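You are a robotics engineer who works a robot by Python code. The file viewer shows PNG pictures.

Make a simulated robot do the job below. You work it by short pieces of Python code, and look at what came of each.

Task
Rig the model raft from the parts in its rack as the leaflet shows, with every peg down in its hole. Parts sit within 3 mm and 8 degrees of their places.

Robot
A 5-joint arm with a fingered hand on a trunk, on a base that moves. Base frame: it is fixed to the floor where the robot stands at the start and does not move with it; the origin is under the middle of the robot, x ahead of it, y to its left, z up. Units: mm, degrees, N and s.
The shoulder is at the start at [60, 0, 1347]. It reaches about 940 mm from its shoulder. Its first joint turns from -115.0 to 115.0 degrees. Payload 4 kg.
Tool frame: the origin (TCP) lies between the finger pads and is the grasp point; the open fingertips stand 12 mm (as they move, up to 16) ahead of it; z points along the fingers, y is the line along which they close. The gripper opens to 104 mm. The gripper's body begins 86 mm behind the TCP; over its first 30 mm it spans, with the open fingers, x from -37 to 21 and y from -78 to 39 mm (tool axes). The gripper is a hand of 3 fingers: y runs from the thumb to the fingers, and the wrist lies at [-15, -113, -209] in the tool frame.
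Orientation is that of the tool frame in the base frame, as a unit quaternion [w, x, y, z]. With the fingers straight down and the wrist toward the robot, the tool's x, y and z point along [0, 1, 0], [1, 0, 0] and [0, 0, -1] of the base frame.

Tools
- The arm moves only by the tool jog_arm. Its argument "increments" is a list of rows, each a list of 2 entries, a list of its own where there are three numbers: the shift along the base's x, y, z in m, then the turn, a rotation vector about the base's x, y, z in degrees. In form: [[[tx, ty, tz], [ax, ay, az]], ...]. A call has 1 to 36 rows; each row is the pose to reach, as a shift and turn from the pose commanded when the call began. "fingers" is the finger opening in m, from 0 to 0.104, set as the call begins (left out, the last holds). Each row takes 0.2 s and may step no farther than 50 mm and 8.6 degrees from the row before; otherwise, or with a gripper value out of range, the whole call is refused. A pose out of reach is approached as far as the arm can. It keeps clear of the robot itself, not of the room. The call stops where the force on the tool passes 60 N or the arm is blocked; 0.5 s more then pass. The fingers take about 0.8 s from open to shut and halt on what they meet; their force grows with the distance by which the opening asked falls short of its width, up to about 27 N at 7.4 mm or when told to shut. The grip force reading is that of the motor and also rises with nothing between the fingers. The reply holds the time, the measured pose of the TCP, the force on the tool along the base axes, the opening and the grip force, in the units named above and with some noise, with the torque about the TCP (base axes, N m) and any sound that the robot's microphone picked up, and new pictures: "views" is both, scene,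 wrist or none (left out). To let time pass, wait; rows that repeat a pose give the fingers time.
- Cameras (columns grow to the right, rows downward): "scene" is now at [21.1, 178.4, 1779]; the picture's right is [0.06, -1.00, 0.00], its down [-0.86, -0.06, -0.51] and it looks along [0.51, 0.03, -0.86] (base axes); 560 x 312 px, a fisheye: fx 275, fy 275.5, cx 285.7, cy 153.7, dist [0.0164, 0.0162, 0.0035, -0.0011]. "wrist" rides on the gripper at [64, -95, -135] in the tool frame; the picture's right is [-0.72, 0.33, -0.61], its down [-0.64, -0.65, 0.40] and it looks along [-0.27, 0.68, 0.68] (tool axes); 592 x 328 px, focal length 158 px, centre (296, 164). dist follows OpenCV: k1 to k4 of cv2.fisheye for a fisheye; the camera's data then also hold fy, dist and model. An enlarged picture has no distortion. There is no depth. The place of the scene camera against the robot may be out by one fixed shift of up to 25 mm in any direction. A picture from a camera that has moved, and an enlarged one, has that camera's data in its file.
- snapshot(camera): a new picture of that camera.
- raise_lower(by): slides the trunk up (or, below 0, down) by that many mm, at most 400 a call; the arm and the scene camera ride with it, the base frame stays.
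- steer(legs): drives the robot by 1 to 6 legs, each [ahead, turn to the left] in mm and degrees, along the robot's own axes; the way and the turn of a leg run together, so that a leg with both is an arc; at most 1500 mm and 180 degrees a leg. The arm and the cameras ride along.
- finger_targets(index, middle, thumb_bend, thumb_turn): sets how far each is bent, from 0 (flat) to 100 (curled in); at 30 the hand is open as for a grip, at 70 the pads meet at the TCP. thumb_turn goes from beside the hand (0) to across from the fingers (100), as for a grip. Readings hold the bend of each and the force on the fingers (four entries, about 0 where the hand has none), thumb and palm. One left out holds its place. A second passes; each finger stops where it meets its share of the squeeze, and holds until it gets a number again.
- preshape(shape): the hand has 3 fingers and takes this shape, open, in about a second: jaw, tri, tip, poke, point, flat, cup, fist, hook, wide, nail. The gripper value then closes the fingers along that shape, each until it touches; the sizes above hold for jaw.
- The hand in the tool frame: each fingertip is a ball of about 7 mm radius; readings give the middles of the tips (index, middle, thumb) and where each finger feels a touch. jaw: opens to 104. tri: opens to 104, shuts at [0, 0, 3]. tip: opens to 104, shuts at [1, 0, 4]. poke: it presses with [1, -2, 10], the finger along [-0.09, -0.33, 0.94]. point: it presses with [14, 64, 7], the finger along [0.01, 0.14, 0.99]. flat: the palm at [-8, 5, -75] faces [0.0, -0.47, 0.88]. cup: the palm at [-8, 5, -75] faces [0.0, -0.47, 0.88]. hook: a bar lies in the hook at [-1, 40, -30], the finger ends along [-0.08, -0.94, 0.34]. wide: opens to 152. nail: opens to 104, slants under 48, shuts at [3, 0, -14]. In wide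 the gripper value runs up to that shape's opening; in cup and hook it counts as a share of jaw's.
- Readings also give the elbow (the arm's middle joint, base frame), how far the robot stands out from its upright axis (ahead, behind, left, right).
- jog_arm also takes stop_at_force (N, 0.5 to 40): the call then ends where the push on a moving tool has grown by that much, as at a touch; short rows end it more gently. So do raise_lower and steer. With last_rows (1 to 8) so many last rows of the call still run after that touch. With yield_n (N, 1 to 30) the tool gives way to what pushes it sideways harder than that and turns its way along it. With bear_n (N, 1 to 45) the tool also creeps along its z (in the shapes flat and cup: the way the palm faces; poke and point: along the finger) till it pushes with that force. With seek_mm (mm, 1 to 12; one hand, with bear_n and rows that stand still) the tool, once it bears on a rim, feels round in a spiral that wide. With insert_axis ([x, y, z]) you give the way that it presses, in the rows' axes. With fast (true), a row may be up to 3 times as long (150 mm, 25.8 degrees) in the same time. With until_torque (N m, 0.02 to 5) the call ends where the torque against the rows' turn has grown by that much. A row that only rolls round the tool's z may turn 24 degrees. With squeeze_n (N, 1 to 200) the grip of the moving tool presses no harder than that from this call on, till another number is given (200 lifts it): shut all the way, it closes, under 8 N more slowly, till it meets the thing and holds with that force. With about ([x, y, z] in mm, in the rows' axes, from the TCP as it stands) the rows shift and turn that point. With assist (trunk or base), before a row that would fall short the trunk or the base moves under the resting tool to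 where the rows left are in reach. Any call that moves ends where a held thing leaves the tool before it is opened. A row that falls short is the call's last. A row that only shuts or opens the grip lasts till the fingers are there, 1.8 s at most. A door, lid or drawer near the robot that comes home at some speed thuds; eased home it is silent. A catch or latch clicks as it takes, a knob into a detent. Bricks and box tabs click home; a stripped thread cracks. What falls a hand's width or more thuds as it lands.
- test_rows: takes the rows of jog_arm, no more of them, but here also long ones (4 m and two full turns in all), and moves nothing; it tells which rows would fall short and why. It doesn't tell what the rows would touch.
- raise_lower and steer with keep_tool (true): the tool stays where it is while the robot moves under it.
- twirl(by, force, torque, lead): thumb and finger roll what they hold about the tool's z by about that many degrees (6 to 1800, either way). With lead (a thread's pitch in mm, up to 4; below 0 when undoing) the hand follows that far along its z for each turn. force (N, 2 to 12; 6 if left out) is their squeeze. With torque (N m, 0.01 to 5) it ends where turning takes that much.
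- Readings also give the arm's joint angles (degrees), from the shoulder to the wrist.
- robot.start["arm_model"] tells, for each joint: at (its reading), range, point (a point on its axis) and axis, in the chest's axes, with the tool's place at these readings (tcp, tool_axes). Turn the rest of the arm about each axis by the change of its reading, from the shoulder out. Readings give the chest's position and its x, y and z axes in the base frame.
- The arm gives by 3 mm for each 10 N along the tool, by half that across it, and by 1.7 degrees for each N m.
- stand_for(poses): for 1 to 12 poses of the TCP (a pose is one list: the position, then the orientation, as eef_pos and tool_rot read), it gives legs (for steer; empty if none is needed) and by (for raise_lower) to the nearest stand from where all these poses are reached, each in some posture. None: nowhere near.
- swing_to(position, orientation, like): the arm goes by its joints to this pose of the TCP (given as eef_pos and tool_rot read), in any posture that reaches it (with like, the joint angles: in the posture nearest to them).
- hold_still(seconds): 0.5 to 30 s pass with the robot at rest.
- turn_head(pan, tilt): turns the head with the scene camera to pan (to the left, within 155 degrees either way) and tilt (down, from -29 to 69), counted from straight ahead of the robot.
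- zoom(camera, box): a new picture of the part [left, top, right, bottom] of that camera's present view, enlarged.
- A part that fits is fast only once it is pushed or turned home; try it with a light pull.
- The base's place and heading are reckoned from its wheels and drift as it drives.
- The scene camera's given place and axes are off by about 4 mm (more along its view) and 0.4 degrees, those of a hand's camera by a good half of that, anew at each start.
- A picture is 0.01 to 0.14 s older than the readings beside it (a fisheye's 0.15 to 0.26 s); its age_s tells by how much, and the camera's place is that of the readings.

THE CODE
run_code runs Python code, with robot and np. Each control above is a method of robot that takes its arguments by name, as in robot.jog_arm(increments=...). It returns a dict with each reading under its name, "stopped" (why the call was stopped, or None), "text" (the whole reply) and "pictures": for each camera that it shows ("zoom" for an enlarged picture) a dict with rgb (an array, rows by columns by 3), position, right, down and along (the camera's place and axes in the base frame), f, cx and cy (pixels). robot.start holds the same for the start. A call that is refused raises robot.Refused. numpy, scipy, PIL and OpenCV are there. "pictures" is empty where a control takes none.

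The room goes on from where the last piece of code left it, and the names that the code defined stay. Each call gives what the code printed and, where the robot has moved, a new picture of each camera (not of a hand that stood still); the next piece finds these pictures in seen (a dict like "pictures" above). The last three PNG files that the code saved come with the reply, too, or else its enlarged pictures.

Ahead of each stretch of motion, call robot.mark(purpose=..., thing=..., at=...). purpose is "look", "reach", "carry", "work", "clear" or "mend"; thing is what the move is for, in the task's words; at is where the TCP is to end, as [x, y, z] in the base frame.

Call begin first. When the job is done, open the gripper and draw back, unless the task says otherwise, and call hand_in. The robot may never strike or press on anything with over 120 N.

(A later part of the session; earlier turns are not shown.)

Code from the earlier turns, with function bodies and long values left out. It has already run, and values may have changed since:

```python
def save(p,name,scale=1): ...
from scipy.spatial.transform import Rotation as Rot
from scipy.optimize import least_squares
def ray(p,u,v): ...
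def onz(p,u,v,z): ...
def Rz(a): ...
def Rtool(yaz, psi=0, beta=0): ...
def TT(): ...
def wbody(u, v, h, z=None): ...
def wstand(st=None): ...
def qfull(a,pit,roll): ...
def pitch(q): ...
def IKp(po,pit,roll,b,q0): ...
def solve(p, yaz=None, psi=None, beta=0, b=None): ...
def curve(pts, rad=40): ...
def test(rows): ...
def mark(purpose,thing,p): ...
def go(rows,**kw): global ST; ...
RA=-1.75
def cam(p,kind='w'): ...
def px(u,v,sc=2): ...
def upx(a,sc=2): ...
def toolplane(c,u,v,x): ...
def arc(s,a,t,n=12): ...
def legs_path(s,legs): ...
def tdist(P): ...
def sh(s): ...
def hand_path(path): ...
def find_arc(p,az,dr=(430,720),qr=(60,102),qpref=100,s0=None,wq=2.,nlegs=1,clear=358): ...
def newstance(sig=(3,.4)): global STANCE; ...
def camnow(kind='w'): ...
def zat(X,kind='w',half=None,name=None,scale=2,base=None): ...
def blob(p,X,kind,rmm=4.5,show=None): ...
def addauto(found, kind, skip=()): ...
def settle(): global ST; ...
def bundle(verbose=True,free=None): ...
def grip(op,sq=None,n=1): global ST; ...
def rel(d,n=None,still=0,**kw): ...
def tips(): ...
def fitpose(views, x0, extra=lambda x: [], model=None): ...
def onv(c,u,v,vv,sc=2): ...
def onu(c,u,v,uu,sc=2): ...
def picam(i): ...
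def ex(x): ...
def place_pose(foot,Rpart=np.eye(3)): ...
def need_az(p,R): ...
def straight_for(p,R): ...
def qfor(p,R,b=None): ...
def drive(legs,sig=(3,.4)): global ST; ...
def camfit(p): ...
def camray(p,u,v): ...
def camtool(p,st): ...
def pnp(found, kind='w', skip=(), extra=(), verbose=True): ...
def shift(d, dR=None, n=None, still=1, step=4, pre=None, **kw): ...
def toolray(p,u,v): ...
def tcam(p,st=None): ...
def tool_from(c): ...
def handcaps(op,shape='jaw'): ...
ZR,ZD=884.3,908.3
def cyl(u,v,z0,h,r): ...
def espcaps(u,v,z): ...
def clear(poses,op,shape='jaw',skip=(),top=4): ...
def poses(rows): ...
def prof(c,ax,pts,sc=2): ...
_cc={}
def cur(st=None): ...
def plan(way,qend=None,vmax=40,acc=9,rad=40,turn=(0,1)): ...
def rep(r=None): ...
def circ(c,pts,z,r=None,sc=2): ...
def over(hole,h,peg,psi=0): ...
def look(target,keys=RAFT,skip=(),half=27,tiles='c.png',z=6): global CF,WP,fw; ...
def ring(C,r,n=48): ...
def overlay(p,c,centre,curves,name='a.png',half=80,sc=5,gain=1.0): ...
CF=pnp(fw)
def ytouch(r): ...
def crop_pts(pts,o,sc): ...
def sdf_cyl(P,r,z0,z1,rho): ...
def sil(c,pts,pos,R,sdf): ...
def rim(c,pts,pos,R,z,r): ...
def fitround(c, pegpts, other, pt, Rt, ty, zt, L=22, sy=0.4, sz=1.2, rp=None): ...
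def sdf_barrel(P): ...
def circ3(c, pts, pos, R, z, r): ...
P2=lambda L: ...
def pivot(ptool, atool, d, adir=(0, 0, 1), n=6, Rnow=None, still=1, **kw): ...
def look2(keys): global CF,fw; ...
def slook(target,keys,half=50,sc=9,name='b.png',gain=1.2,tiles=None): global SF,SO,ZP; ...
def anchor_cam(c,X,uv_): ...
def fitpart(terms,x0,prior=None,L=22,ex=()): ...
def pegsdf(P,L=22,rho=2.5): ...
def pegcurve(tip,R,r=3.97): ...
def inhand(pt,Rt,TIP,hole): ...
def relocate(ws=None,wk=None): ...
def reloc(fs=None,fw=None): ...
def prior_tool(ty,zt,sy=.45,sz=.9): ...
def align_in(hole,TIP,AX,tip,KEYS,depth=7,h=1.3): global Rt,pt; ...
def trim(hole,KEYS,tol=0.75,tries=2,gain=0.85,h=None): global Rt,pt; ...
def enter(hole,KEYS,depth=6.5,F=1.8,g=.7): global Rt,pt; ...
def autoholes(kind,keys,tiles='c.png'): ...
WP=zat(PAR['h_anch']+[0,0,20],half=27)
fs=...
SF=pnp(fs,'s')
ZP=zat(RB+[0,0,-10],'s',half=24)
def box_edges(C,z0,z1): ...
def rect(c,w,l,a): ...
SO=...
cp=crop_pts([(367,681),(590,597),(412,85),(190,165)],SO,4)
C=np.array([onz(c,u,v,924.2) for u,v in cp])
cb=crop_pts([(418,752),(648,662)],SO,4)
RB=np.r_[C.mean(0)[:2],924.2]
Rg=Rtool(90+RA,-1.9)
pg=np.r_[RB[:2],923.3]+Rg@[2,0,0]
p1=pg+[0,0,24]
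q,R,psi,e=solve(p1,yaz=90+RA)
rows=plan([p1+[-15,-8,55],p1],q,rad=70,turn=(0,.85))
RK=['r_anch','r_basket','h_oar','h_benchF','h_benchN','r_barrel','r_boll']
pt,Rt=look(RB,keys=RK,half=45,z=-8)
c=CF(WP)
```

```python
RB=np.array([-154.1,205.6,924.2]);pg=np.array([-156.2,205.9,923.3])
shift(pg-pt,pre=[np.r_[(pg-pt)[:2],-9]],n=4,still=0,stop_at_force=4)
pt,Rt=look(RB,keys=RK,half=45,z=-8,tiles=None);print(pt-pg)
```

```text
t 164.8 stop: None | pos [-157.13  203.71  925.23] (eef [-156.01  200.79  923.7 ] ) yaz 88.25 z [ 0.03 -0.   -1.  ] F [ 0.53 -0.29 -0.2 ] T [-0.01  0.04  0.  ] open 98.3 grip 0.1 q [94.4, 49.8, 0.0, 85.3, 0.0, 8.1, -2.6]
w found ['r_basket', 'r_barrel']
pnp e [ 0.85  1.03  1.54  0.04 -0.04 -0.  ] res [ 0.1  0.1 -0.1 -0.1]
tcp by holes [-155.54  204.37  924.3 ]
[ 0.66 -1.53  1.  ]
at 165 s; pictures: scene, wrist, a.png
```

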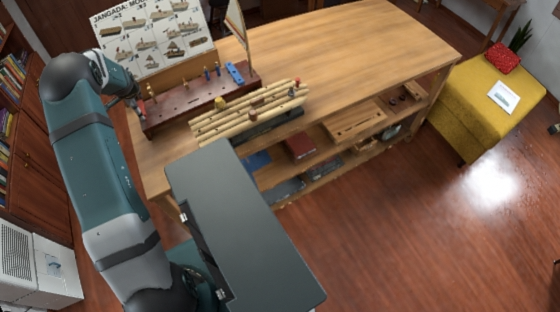

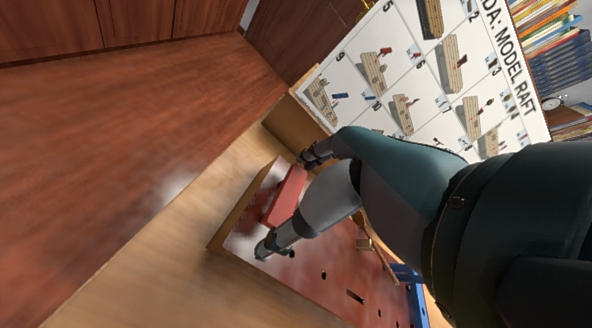

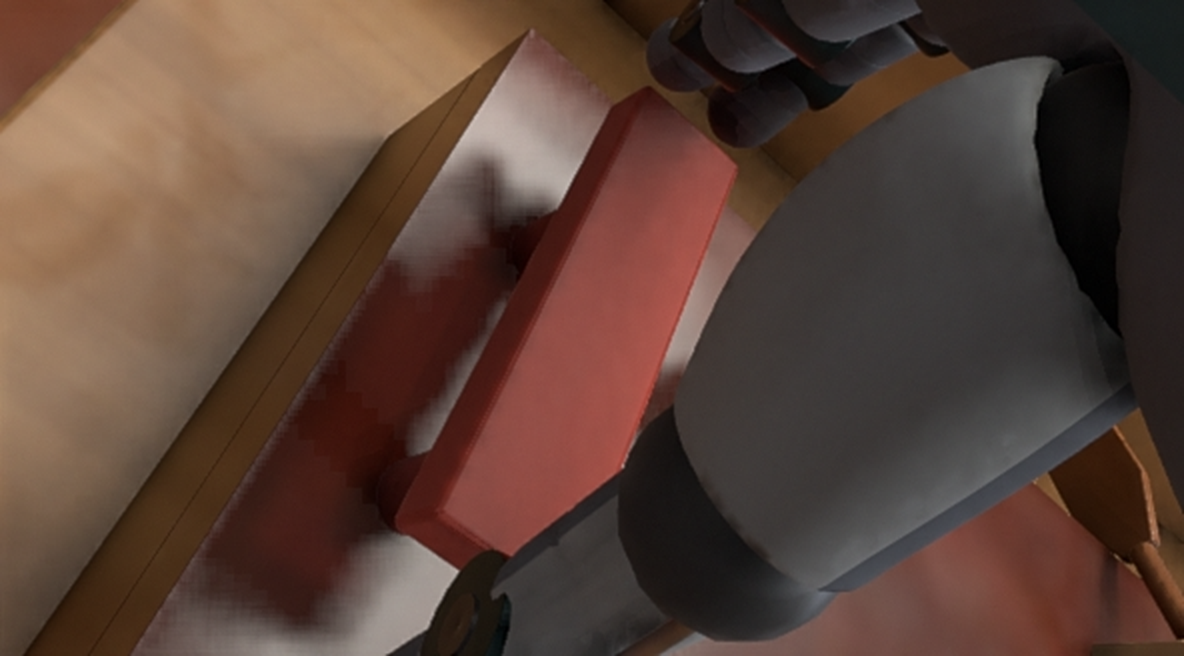

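```python
_cc.clear()
pt,Rt=look(RB,keys=RK,half=45,z=-8,tiles=None);print(pt-pg)
d=pg-pt+[0,0,-.3]
if np.linalg.norm(d)>1.5:
    shift(d*.9,n=1,still=2,fingers=0.0,squeeze_n=8)
else:
    grip(0.0,8)
tips()
pt,Rt=look(RB,keys=RK,half=45,z=-8,tiles=None)
```

```text
w found ['r_basket', 'r_barrel']
pnp e [ 0.86  1.03  1.54  0.04 -0.04 -0.  ] res [ 0.1  0.1 -0.1 -0.1]
tcp by holes [-155.54  204.38  924.3 ]
[ 0.66 -1.52  1.  ]
t 165.9 stop: None | pos [-157.37  206.39  923.23] (eef [-157.71  202.87  922.3 ] ) yaz 88.27 z [ 0.03 -0.   -1.  ] F [ 0.84 -0.35  0.1 ] T [ 0.02 -0.01  0.03] open 80.5 grip 8.1 q [94.4, 50.3, 0.0, 84.6, 0.0, 8.2, -2.6]
  * mean force: [-0.04, -0.24, -0.05]
  * touch: [[5.5, 42.5, 2.6], [-10.9, 43.0, 4.1], [-0.6, -40.5, 3.1]]
   tips [[5.7, 48.7, 4.6], [-11.1, 48.8, 4.4], [0.2, -46.4, 3.4]] ff [1.3, 1.4, 0.1, 0.0, 2.9, 0.0] touch [[5.5, 42.5, 2.6], [-10.9, 43.0, 4.1], [-0.6, -40.5, 3.1]]
w found ['r_anch', 'r_basket', 'r_barrel']
pnp e [ 0.91  0.67  0.71  0.04 -0.04  0.01] res [-0.1 -0.3  0.4  0.5 -0.2 -0.2]
tcp by holes [-156.25  206.75  923.02]
at 166 s; pictures: scene, wrist, a.png
```

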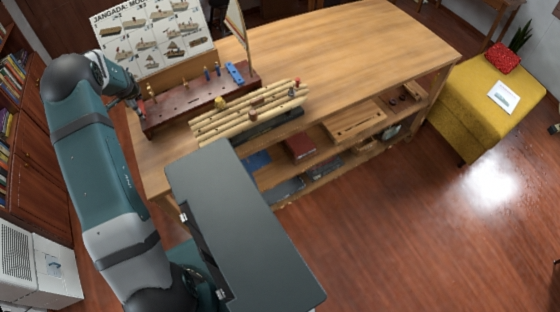

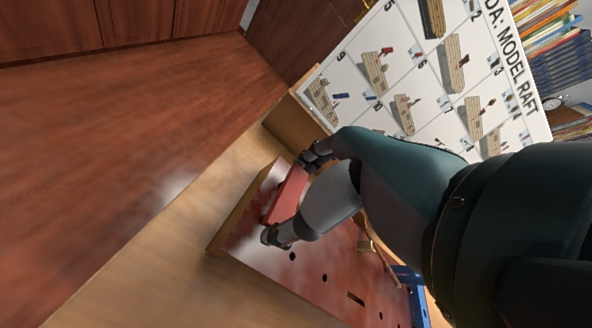

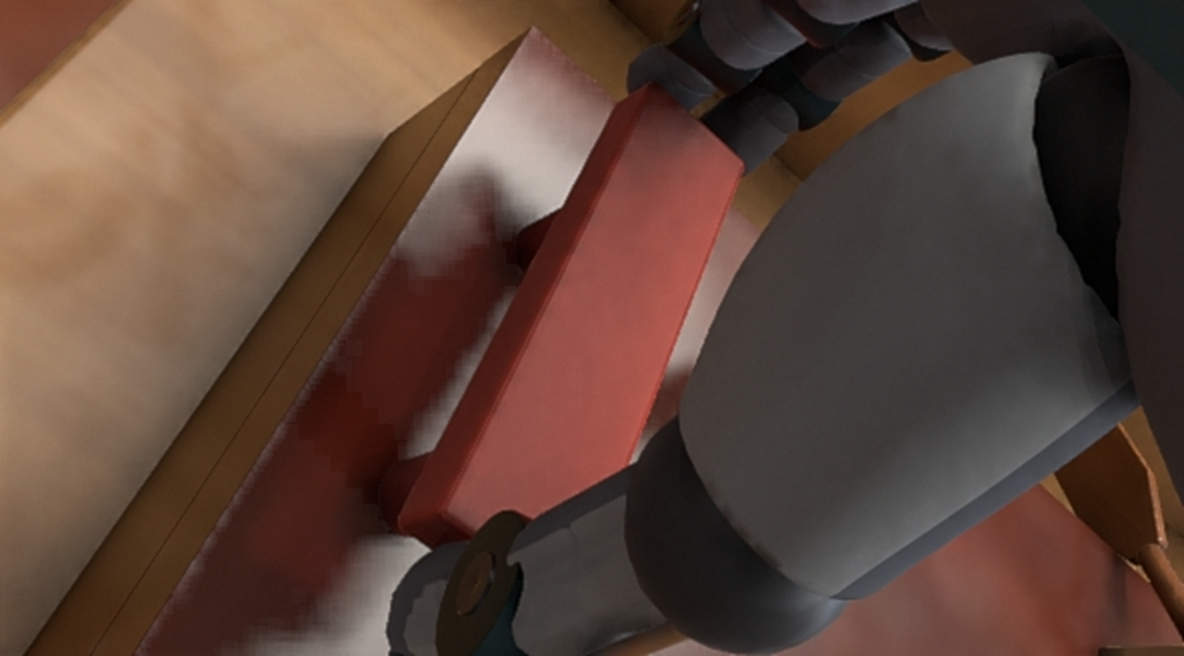

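```python
HB=dict(c=Rt.T@(np.r_[RB[:2],ZR]-pt));print(HB)   # centre of the leg bottoms in the tool frame
p0=cur()[0];Rp=Rz(1.5)@Rt
s=wstand();ph=np.array([50,0,ZD+20+22])-Rp@HB['c'];print('hover',ph)
dist=straight_for(ph,Rp);print('drive',dist)
h=np.array([np.cos(np.radians(s[2])),np.sin(np.radians(s[2])),0]);pe=ph-dist*h;print(pe)
qe,er=qfor(pe,Rp);print(qe,er)
mark('carry','red bench',ph-[0,0,42])
rows=plan([p0+[0,0,72],pe],qe,vmax=36,acc=5,rad=40,turn=(.3,1))
clear(poses(rows),82,skip=['red'])
go(rows);tips()
save(camnow('w'),'b.png',2)
WP=zat(cur()[0]+[0,0,-30],half=45,name='a.png')
```

```text
{'c': array([-1.11, -1.02, 38.77])}
hover [ 47.82   1.09 989.02]
drive -232.92427199487543
[-185.08   -2.06  989.02]
[ 92.8   17.55   0.   130.59   0.    -5.08  -2.65] [-0. -0. -0.]
rows 14 ikerr 0.0 qmin [93. 17. 85. -6. -3.] qmax [ 94.  50. 131.  13.  -3.]
clear [('rack', (26.7, 'index')), ('esp', (28.9, 'middle')), ('table', (91.0, 'index')), ('oar', (160.9, 'middle'))]
t 169.2 stop: None | pos [-184.64   -1.77  988.12] (eef [-183.05   -3.63  987.5 ] ) yaz 89.96 z [ 0.03  0.   -1.  ] F [ 0.69 -0.61  0.5 ] T [0.   0.01 0.02] open 80.5 grip 8.0 q [92.7, 17.5, 0.0, 131.3, 0.0, -6.1, -2.6]
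  * touch: [[6.2, 44.1, 3.2], [-11.0, 44.4, 3.5], [-0.1, -39.8, 3.9]]
   tips [[5.7, 48.7, 4.6], [-11.1, 48.8, 4.4], [-1.1, -45.1, 3.1]] ff [5.0, 3.2, 0.0, 0.1, 8.1, 0.1] touch [[6.2, 44.1, 3.2], [-11.0, 44.4, 3.5], [-0.1, -39.8, 3.9]]
at 169 s; pictures: scene, wrist, b.png, a.png
```

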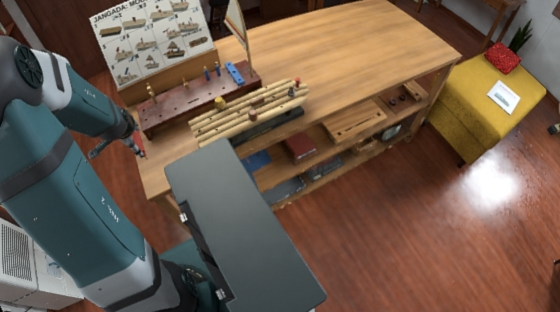

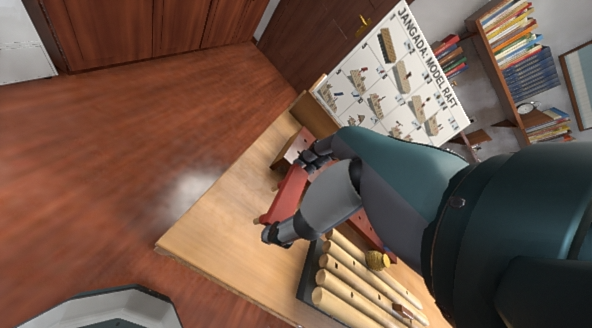

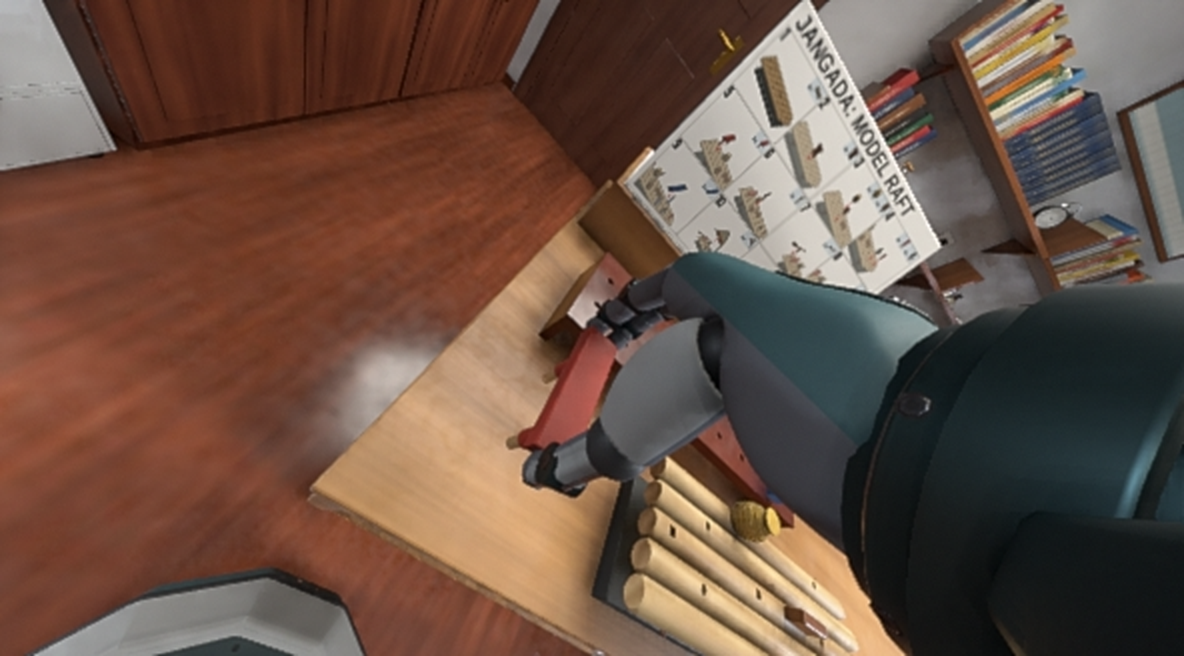

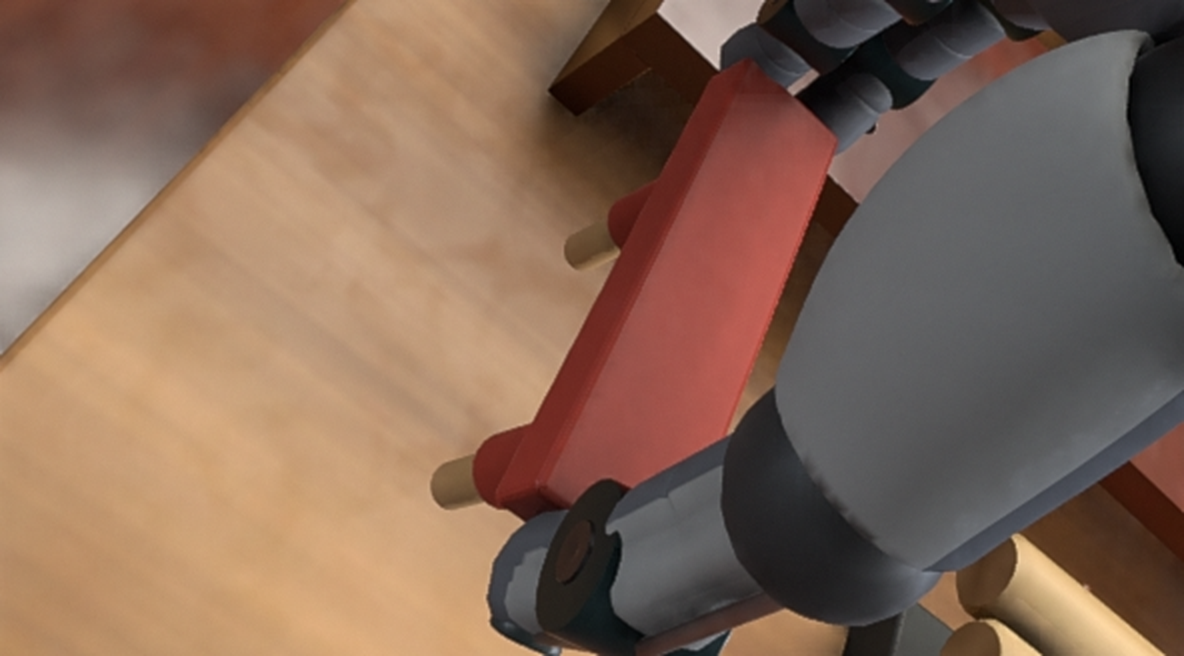

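```python
pt,Rt=cur()
W1=zat(pt+Rt@[0,26,32],half=27,name='a.png')
W2=zat(pt+Rt@[0,-24,30],half=27,name='b.png')
fs=autoholes('s',['h_oar','h_benchF','h_benchN','h_esp','h_postF','h_postN','h_mast','r_basket','r_anch','r_barrel','r_boll','bbF','bbN'],None);SF=pnp(fs,'s')
ZP=zat(pt+Rt@[0,0,25],'s',half=24);SO=overlay(ZP,SF(ZP),pt+Rt@[0,0,25],[],half=220,sc=2,name='c.png',gain=1.2);print(SO)
```

```text
s found ['h_oar', 'h_benchF', 'h_benchN', 'h_esp', 'h_postF', 'h_postN', 'h_mast', 'r_basket', 'r_anch', 'r_barrel', 'r_boll', 'bbF', 'bbN']
pnp e [-0.63  0.59  0.47 -0.    0.04  0.01] res [-0.2 -0.  -0.2  0.1 -0.1  0.2 -0.2  0.  -0.2 -0.  -0.   0.2 -0.2 -0.2  0.3  0.   0.2  0.1  0.2  0.   0.4  0.1 -0.1 -0.4  0.2 -0.2]
(77, 58)
at 169 s; pictures: a.png, b.png, c.png
```

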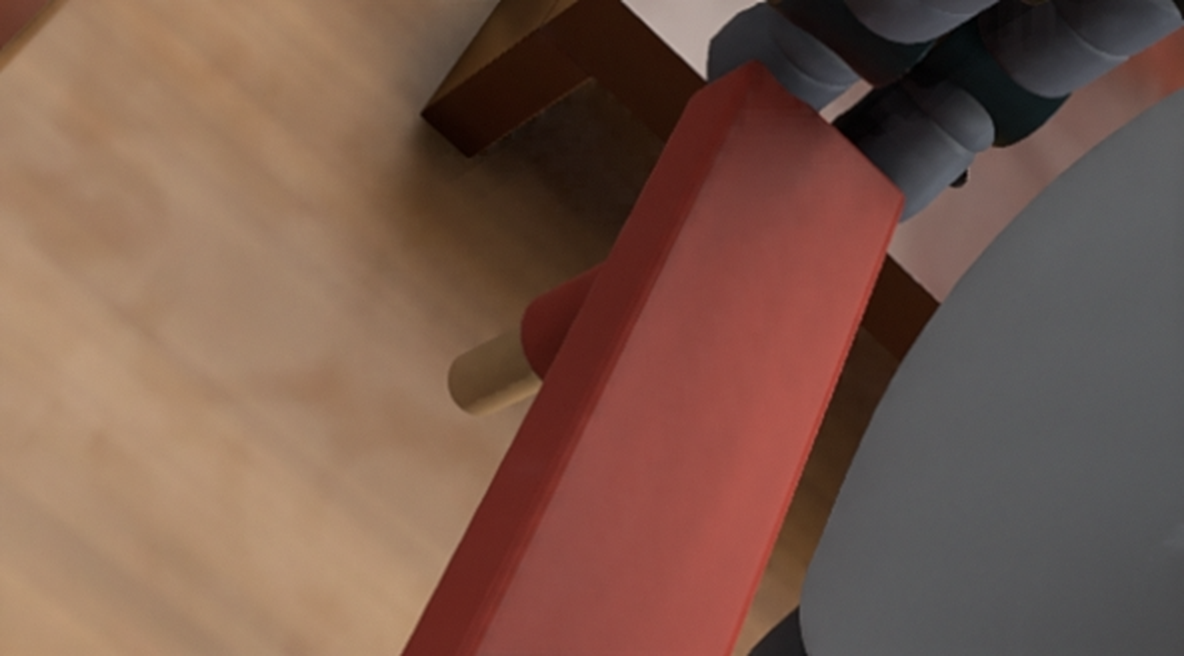

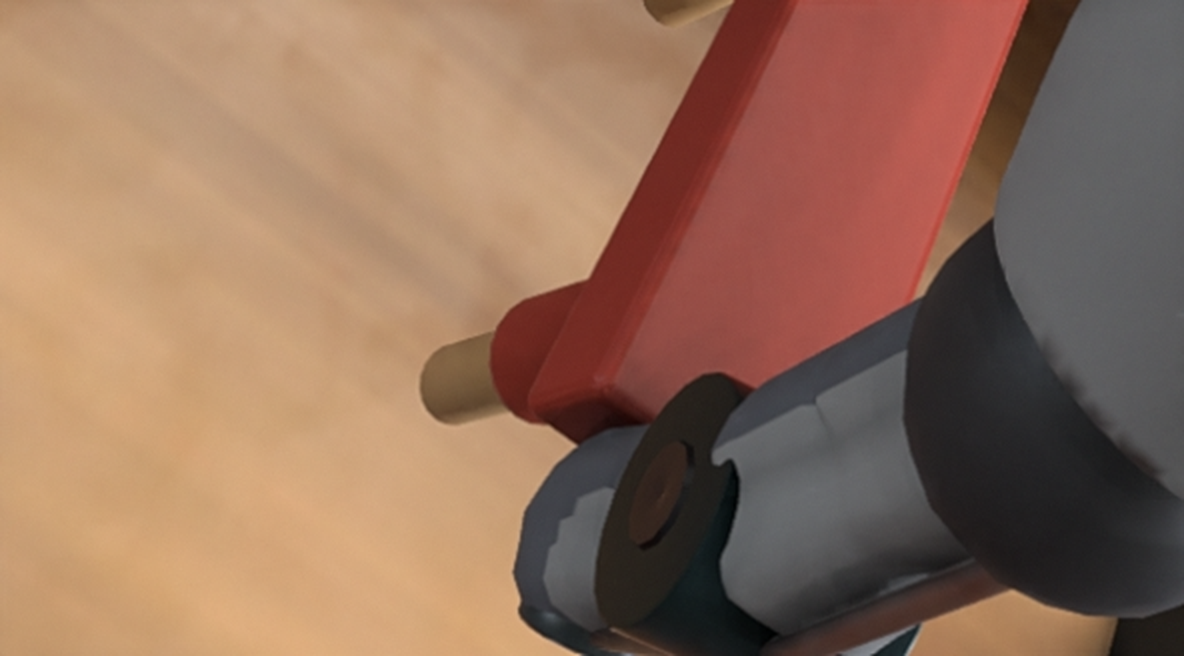

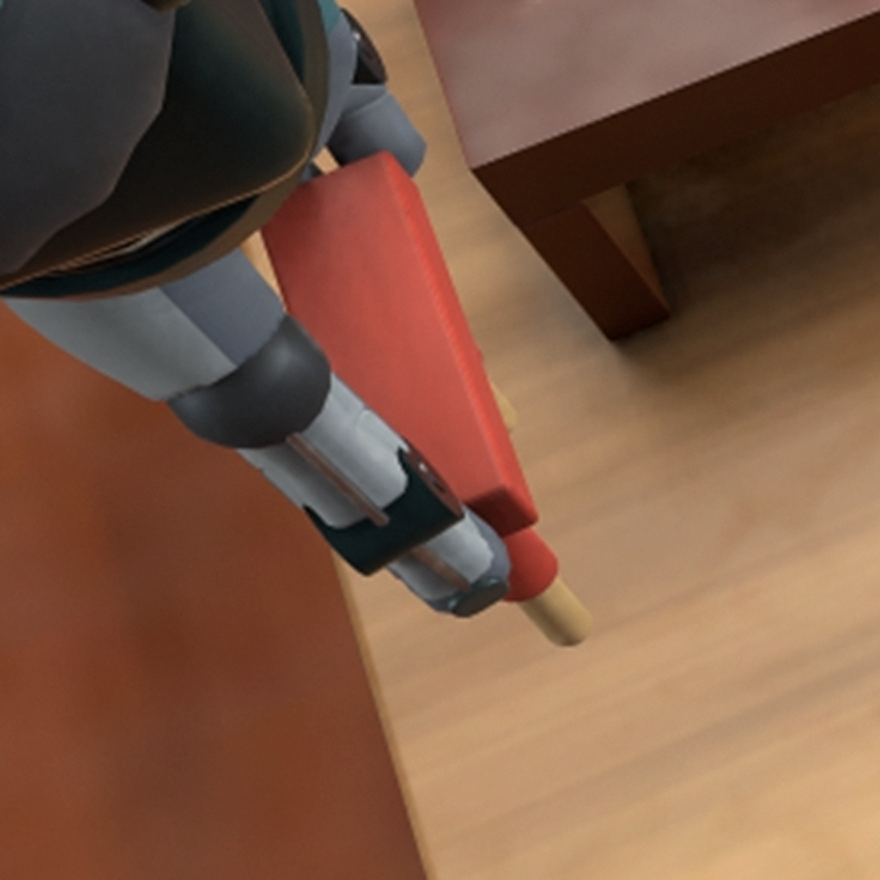

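```python
def sdf_box(P,c,h,rho):
    q=np.abs(P-c)-(np.array(h)-rho);return np.linalg.norm(np.maximum(q,0),axis=1)+np.minimum(q.max(1),0)-rho
def silg(c,pts,pos,R,sdf,ctr):
    # least signed distance of each ray from a primitive near ctr (part frame)
    out=[]
    for u,v in pts:
        o,d=ray(c,u,v);o=R.T@(o-pos);d=R.T@d;t=(np.array(ctr)-o)@d+np.linspace(-70,70,141)
        for w in (1.,.1):
            s=sdf(o+t[:,None]*d);t=t[s.argmin()]+np.linspace(-w,w,21)
        out.append(sdf(o+t[:,None]*d).min())
    return np.array(out)
def fit6(obs,pos0,R0,dims,prior=None,ssig=1.0,verbose=True):
    # obs: (camera, points, sdf(P,dims), centre, sigma, is_scene); dims: name -> (value, sigma)
    names=list(dims)
    def un(x): return pos0+x[:3],Rot.from_rotvec(x[3:6],degrees=True).as_matrix()@R0,{n:dims[n][0]+x[9+i] for i,n in enumerate(names)}
    def f(x):
        pos,R,D=un(x)
        r=[silg(c,p,pos+(x[6:9] if sc else 0),R,lambda P:s(P,D),ct)/sg for c,p,s,ct,sg,sc in obs]
        return np.r_[np.concatenate(r),x[6:9]/ssig,[x[9+i]/dims[n][1] for i,n in enumerate(names)],x[:3]/8,x[3:6]/8,prior(pos,R,D) if prior else []]
    def J(x):
        r=f(x);return np.array([(f(x+.02*e)-r)/.02 for e in np.eye(len(x))]).T
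    s=least_squares(f,np.zeros(9+len(names)),jac=J,loss='soft_l1',f_scale=2,max_nfev=25);pos,R,D=un(s.x);sd=np.sqrt(np.diag(np.linalg.inv(s.jac.T@s.jac)))
    if verbose:
        print('pos',pos,'rot',Rot.from_matrix(R).as_rotvec(degrees=True),'sd',sd[:6],'scene off',s.x[6:9],{k:round(v,2) for k,v in D.items()})
        i=0
        for o in obs: n=len(o[1]);print('   ',(s.fun[i:i+n]*o[4]).round(2));i+=n
        print('    prior',s.fun[i+9+len(names):].round(1))
    return pos,R,D
pegN=lambda P,D:sdf_cyl(P-[0,-26,0],D['rp'],-D['L'],10,D['rho']);pegF=lambda P,D:sdf_cyl(P-[0,26,0],D['rp'],-D['L'],10,D['rho'])
legN=lambda P,D:sdf_cyl(P-[0,-26,0],D['rl'],0,34,.5);legF=lambda P,D:sdf_cyl(P-[0,26,0],D['rl'],0,34,.5)
top=lambda P,D:sdf_box(P,[0,0,D['H']-D['t']/2],[D['w']/2,D['l']/2,D['t']/2],D['r'])
c1,c2,c3=cam(W1),cam(W2),SF(ZP)
obs=[(c1,P2([(520,333),(490,344),(460,357),(448,378),(455,402),(473,415),(500,408),(535,394)]),pegF,[0,26,-10],.2,0),
(c1,P2([(595,267),(560,283),(530,301),(521,325),(526,353),(540,376)]),legF,[0,26,10],.2,0),
(c1,P2([(690,100),(610,256),(545,380),(470,525),(403,653),(800,102),(850,147),(895,188),(895,232),(850,353),(800,480),(735,650)]),top,[0,10,35],.2,0),
(c2,P2([(490,333),(460,340),(432,354),(420,383),(430,412),(450,423),(478,418),(503,412)]),pegN,[0,-26,-10],.2,0),
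(c2,P2([(585,281),(550,290),(515,304),(497,328),(491,360),(497,392),(520,418)]),legN,[0,-26,10],.2,0),
(c2,P2([(730,5),(660,145),(592,280),(533,395),(555,428),(575,441),(1025,5),(975,140),(915,295)]),top,[0,-10,35],.2,0),
(c3,crop_pts([(560,579),(577,598),(591,620),(587,637),(570,645),(552,640),(537,622),(523,604)],SO,2),pegN,[0,-26,-10],.3,1),
(c3,crop_pts([(540,538),(555,560),(553,583),(535,598),(515,601)],SO,2),legN,[0,-26,10],.3,1),
(c3,crop_pts([(415,185),(450,280),(482,370),(535,510),(310,180),(350,165),(385,152),(515,532),(530,526),(264,235),(285,305)],SO,2),top,[0,0,35],.3,1)]
DB=dict(rp=(3.97,.15),L=(20,1),rho=(2.5,1),rl=(6,.3),H=(40,.5),t=(10,.7),w=(23,1),l=(84,1),r=(1,.5))
def prB(pos,R,D):
    o=Rt.T@(pos+R@[0,0,35]-pt);return np.array([(o[1]-2.2)/.6,((Rt.T@(pos-pt))[2]-38.8)/.8])
pos,Rb,D=fit6(obs,pt+Rt@[-1,1,38.8],np.eye(3),DB,prB,ssig=1.5)
HB=dict(c=Rt.T@(pos-pt),R=Rt.T@Rb);print(HB)
```

```text
pos [-182.93   -0.59  948.97] rot [ 0.23  0.87 -0.03] sd [0.18 0.21 0.39 0.22 0.14 0.11] scene off [ 0.88  2.14 -0.01] {'rp': np.float64(3.83), 'L': np.float64(20.12), 'rho': np.float64(2.07), 'rl': np.float64(6.05), 'H': np.float64(39.48), 't': np.float64(10.79), 'w': np.float64(23.36), 'l': np.float64(82.84), 'r': np.float64(-0.13)}
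    [-0.63 -0.2   0.06  0.03 -0.06  0.04 -0.04  0.18]
    [-0.01  0.2   0.26  0.09 -0.16 -0.18]
    [ 0.16  0.04  0.05 -0.    0.   -0.18 -0.04  0.06  0.01  0.14  0.08  0.13]
    [ 0.01  0.2   0.17  0.07  0.03  0.06 -0.01 -0.01]
    [-0.16  0.02  0.1   0.05 -0.05  0.04  0.01]
    [ 0.19 -0.02 -0.16 -0.22  0.1   0.04 -0.1   0.06  0.06]
    [ 0.08  0.17 -0.22 -0.07 -0.18 -0.11 -0.23 -0.46]
    [-0.27 -0.46  0.16  0.24 -0.13]
    [-0.01 -0.11 -0.27 -0.13 -0.01 -0.1  -0.19  0.01  0.05 -0.32  0.04]
    prior [-1.9  0.5]
{'c': array([-0.57,  1.07, 39.18]), 'R': array([[-1.  ,  0.  , -0.04],
       [ 0.  ,  1.  , -0.  ],
       [ 0.04, -0.  , -1.  ]])}
at 169 s; pictures: none, as the robot has not moved
```

```python
Rp=HB['R'].T;ph=np.array([50,0,ZD+42])-Rp@HB['c'];dist=straight_for(ph,Rp);print(dist)
drive([[round(dist,1),0]])
SK=['h_oar','h_esp','h_postF','h_postN','h_mast','r_basket','r_anch','r_barrel','r_boll','bbF','bbN']
fs=autoholes('s',SK,'c.png');fw=autoholes('w',['h_oar','h_benchF','h_benchN','h_esp','h_postF','h_postN','h_mast'],'b.png')
WP=zat([50,0,925],half=40,name='a.png')
```

```text
-223.31186517320384
t 171.6 stop: None | pos [ 38.79   0.49 987.94] (eef [ 39.24  -4.33 986.7 ] ) yaz 90.13 z [ 0.03  0.   -1.  ] F [ 0.18 -1.13 -0.7 ] T [ 0.01  0.04 -0.04] open 80.5 grip 7.5 q [92.7, 17.6, 0.0, 131.3, 0.0, -6.0, -2.6]
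stand [  96.92 -470.6   180.58] clear [376.24]
s found ['h_oar', 'h_esp', 'h_postF', 'h_postN', 'h_mast', 'r_barrel', 'r_boll', 'bbF', 'bbN']
w found ['h_oar', 'h_benchF', 'h_benchN', 'h_esp', 'h_postF', 'h_postN', 'h_mast']
at 172 s; pictures: scene, wrist, c.png, b.png, a.png
```

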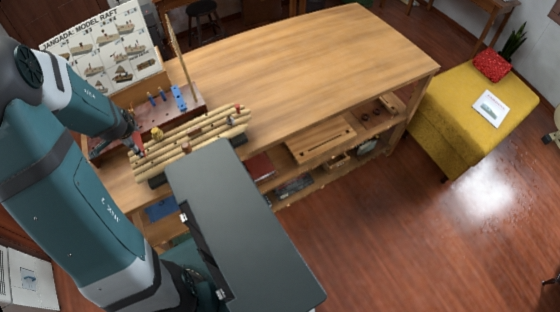

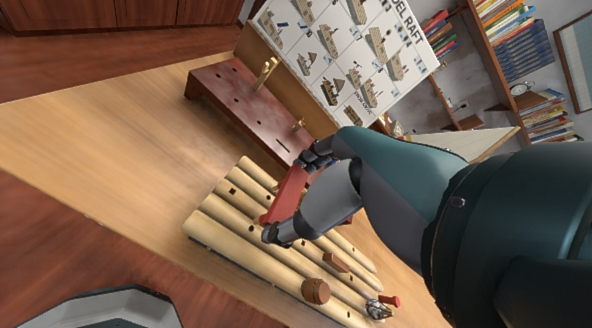

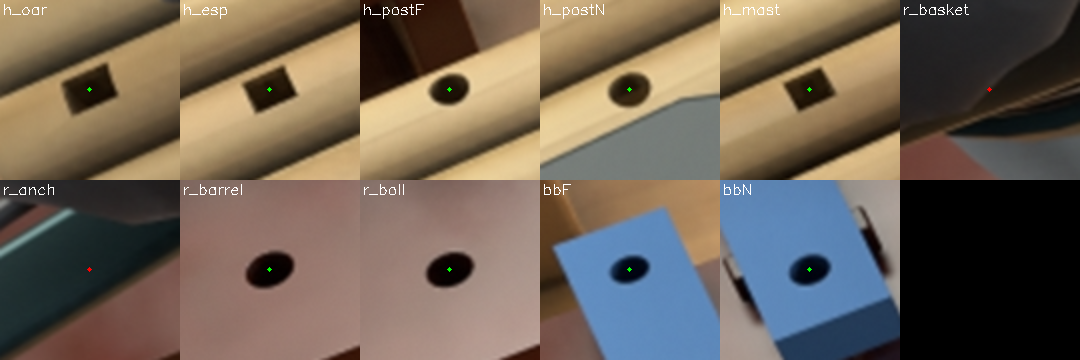

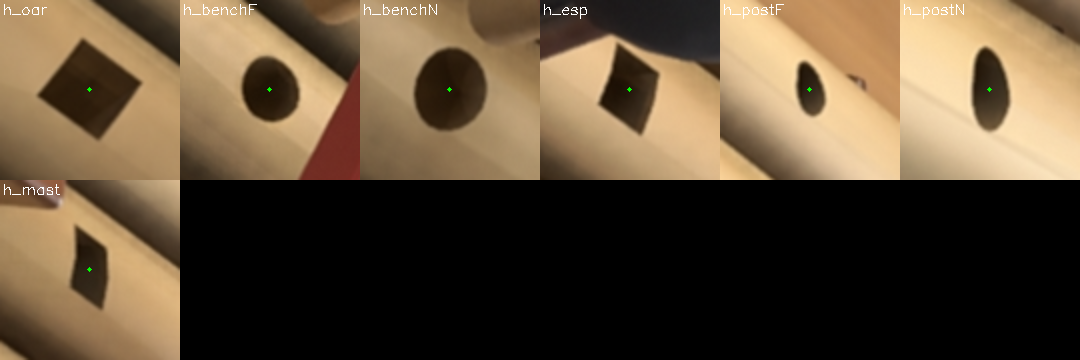

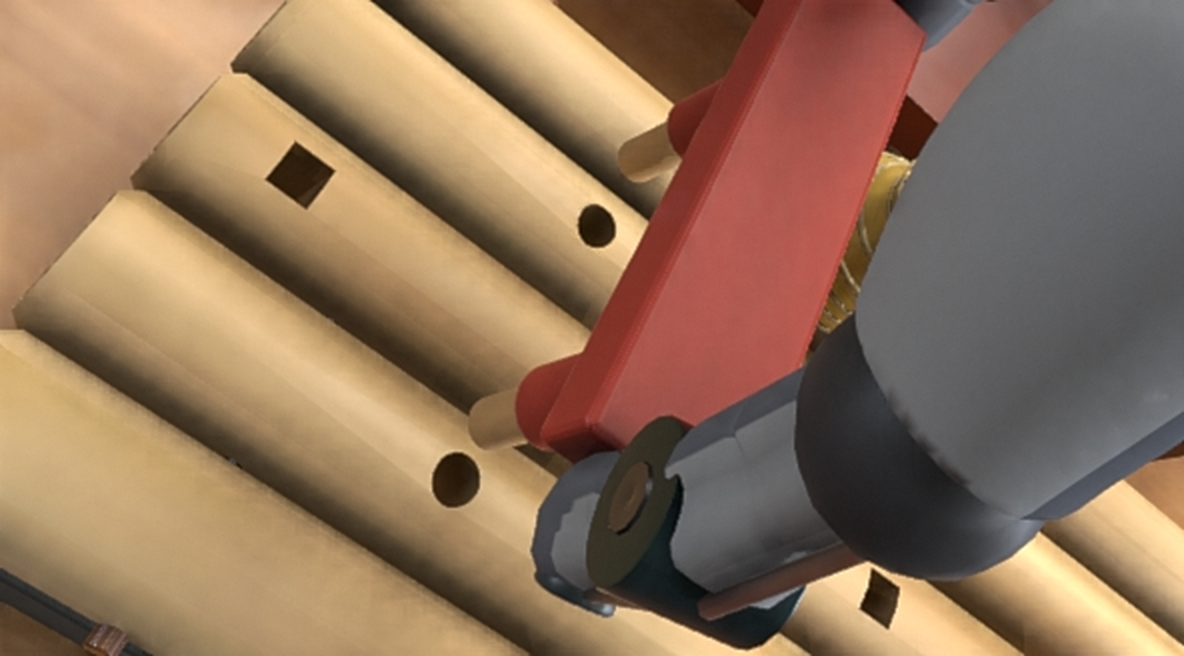

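```python
reloc(fs,fw)
BK=['h_oar','h_benchF','h_benchN','h_esp','h_postF','h_postN','h_mast']
pt,Rt=look([50,0,ZD],keys=BK,half=27,z=22,tiles=None)
def benchcurves(pos,R):
    out=[]
    for s in (-26,26):
        out.append((pos+(np.vstack([ring([0,s,-20+2.1*(1-np.sin(a))],3.83-2.1*(1-np.cos(a)),24) for a in (0,.8)]))@R.T,(0,0,255)))
        out.append((pos+ring([0,s,0],6.05,30)@R.T,(0,255,255)));out.append((ring([50,s,ZD-.3],4.2,30),(0,255,0)))
    return out
pos,Rb=pt+Rt@HB['c'],Rt@HB['R'];print(pos,Rot.from_matrix(Rb).as_rotvec(degrees=True))
SO=overlay(WP,CF(WP),[50,0,ZD+20],benchcurves(pos,Rb),half=160,sc=3,name='a.png',gain=1.2)
ph=np.array([50,0,ZD+22])-Rp@HB['c'];print('more drive',straight_for(ph,Rp));print(qfor(ph,Rp))
```

```text
rms [0.48, 0.35] last e [-0.1   0.14  0.32  0.02 -0.02  0.  ] [-0.04  0.17  0.05 -0.03  0.02 -0.01]
sshift [  0.46  -0.29 -21.97]; scam [-4.24  0.65 -0.27 -0.07 -0.23 -0.23]; wcam [ 1.59 -1.21 -0.69 -0.3  -0.1  -0.05]; zd [908.1]; zr [884.06]; dv [25.97]; T7 [-145.45 -607.96   60.88]; 
tcp [ 41.4    1.57 987.94] stand [  97.9  -469.72  180.38] [375.32]
w found ['h_oar', 'h_benchF', 'h_benchN', 'h_esp', 'h_postF', 'h_postN', 'h_mast']
pnp e [ 0.02  0.41  0.33  0.07 -0.04  0.02] res [ 0.2 -0.2  0.1  0.1 -0.2  0.4  0.2 -0.1  0.  -0.2 -0.4  0.7  0.  -0.9]
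tcp by holes [ 41.55   1.64 987.54]
[ 43.23   2.8  948.39] [ 0.19  0.9  -0.01]
more drive 5.322098495458241
(array([ 93.22,  20.43,   0.  , 130.99,   0.  ,  -8.45,  -3.69]), array([0.01, 0.29, 0.21]))
at 172 s; pictures: a.png
```

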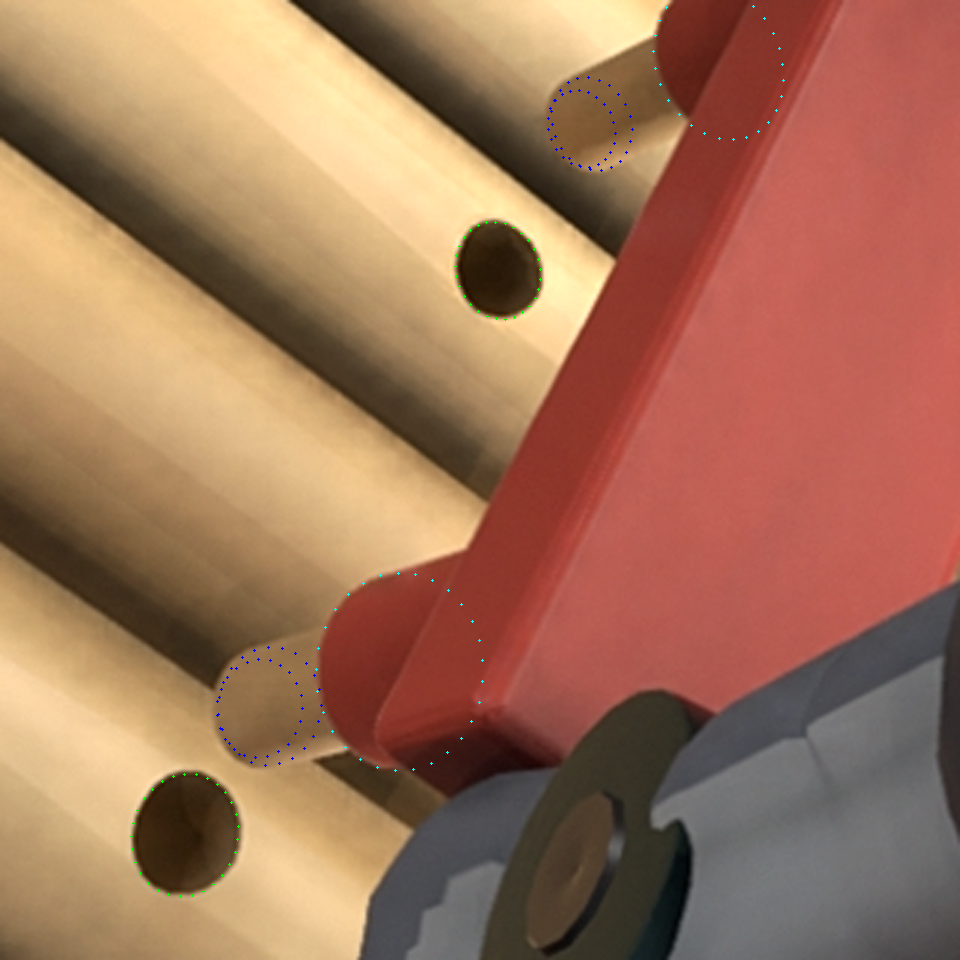

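```python
TIP=HB['c']+HB['R']@[0,0,-20.1];hole=np.array([50,0,ZD])
dR=Rot.from_matrix(Rp@Rt.T).as_rotvec(degrees=True)
pe=hole+[0,0,1.6]-Rp@TIP
shift(pe-pt,dR,pre=[np.r_[(pe-pt)[:2],-10]],n=4,still=1)
BK2=['h_oar','h_esp','h_postF','h_postN','h_mast']
def seeb():
    global pt,Rt,SO
    pt,Rt=look(hole,keys=BK2,half=27,z=12,tiles=None);pos,Rb=pt+Rt@HB['c'],Rt@HB['R']
    print('tips',pos+Rb@[0,-26,-20.1],pos+Rb@[0,26,-20.1],'rot',Rot.from_matrix(Rb).as_rotvec(degrees=True))
    SO=overlay(WP,CF(WP),[50,0,ZD+8],benchcurves(pos,Rb),half=160,sc=3,name='a.png',gain=1.2)
seeb()
```

```text
t 172.7 stop: None | pos [ 47.65  -1.04 968.53] (eef [ 48.35  -4.49 967.6 ] ) yaz 89.87 z [ 0.04 -0.   -1.  ] F [-0.05 -1.12  0.  ] T [0.   0.   0.01] open 80.5 grip 8.2 q [93.5, 20.2, 0.0, 131.7, 0.0, -8.9, -3.5]
  * touch: [[5.8, 44.2, 2.8], [-11.3, 44.0, 3.6], [-0.7, -40.8, 2.2]]
w found ['h_oar', 'h_postF', 'h_postN', 'h_mast']
pnp e [ 0.5   0.1   0.08  0.02 -0.   -0.03] res [ 0.1  0.1 -0.   0.  -0.2  0.6  0.2 -0.9]
tcp by holes [ 48.06  -0.84 968.78]
tips [ 49.89 -25.89 909.57] [ 49.97  26.11 909.51] rot [-0.07  0.41 -0.09]
at 173 s; pictures: scene, wrist, a.png
```

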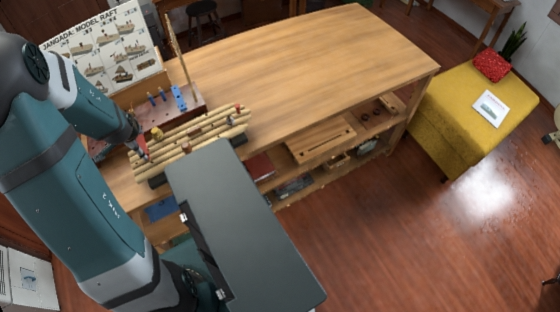

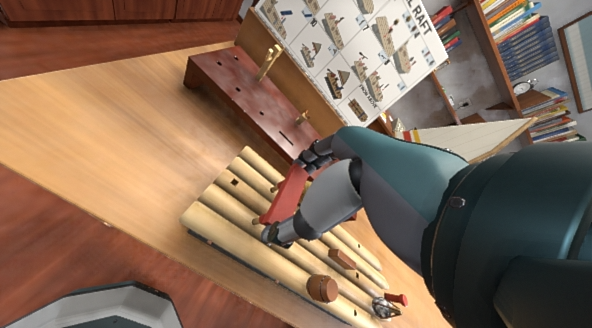

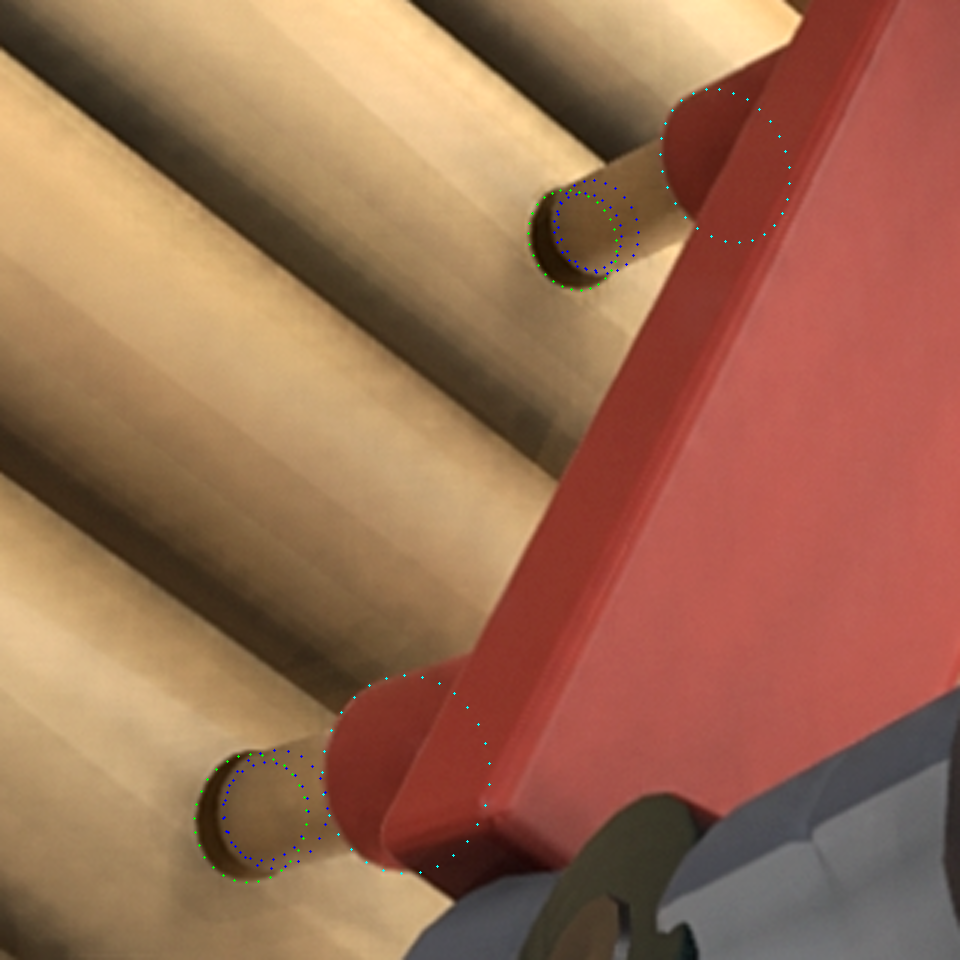

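```python
def down(zs,dxy=(0,0),still=1,**kw):
    A=TT()[0];rows=[[[float(x) for x in A.T@np.r_[dxy,-z]/1000],[0,0,0]] for z in zs]
    return go(rows+[rows[-1]]*still,**kw)
tp=pt+Rt@TIP;tot=tp[2]-(ZD-20.1)+.4
down(list(np.arange(1.1,7,1.1))+list(np.linspace(8.5,tot,6)),stop_at_force=2.2);tips()
seeb()
```

```text
t 174.3 stop: stopped in row 5: the force on the tool changed by as much as was asked; the commanded pose now lies on the row's line, as far along as the tool got | pos [ 46.65  -1.18 967.39] (eef [ 48.79  -3.7  966.5 ] ) yaz 89.86 z [ 0.04 -0.   -1.  ] F [ 0.1  -0.85  0.7 ] T [ 0.01  0.02 -0.01] open 79.1 grip 7.6 q [93.4, 20.6, 0.0, 131.7, 0.0, -9.3, -3.4]
  * touch: [[5.0, 44.5, 2.2], [-11.4, 44.4, 4.7], [0.1, -40.3, 2.4]]
  * stopped in row 5: the force on the tool changed by as much as was asked; the commanded pose now lies on the row's line, as far along as the tool got
   tips [[5.1, 48.1, 4.4], [-11.1, 48.8, 4.4], [-1.1, -45.1, 3.1]] ff [5.2, 3.1, 0.0, 0.0, 8.7, 0.0] touch [[5.0, 44.5, 2.2], [-11.4, 44.4, 4.7], [0.1, -40.3, 2.4]]
w found ['h_oar', 'h_postF', 'h_postN', 'h_mast']
pnp e [ 0.13  0.63  0.91  0.04 -0.03 -0.05] res [ 0.1  0.2 -0.1 -0.2 -0.2  0.8  0.1 -1. ]
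tcp by holes [ 47.31  -0.87 966.61]
tips [ 49.13 -25.83 907.36] [ 49.19  26.17 907.38] rot [ 0.02  0.43 -0.06]
at 174 s; pictures: scene, wrist, a.png
```

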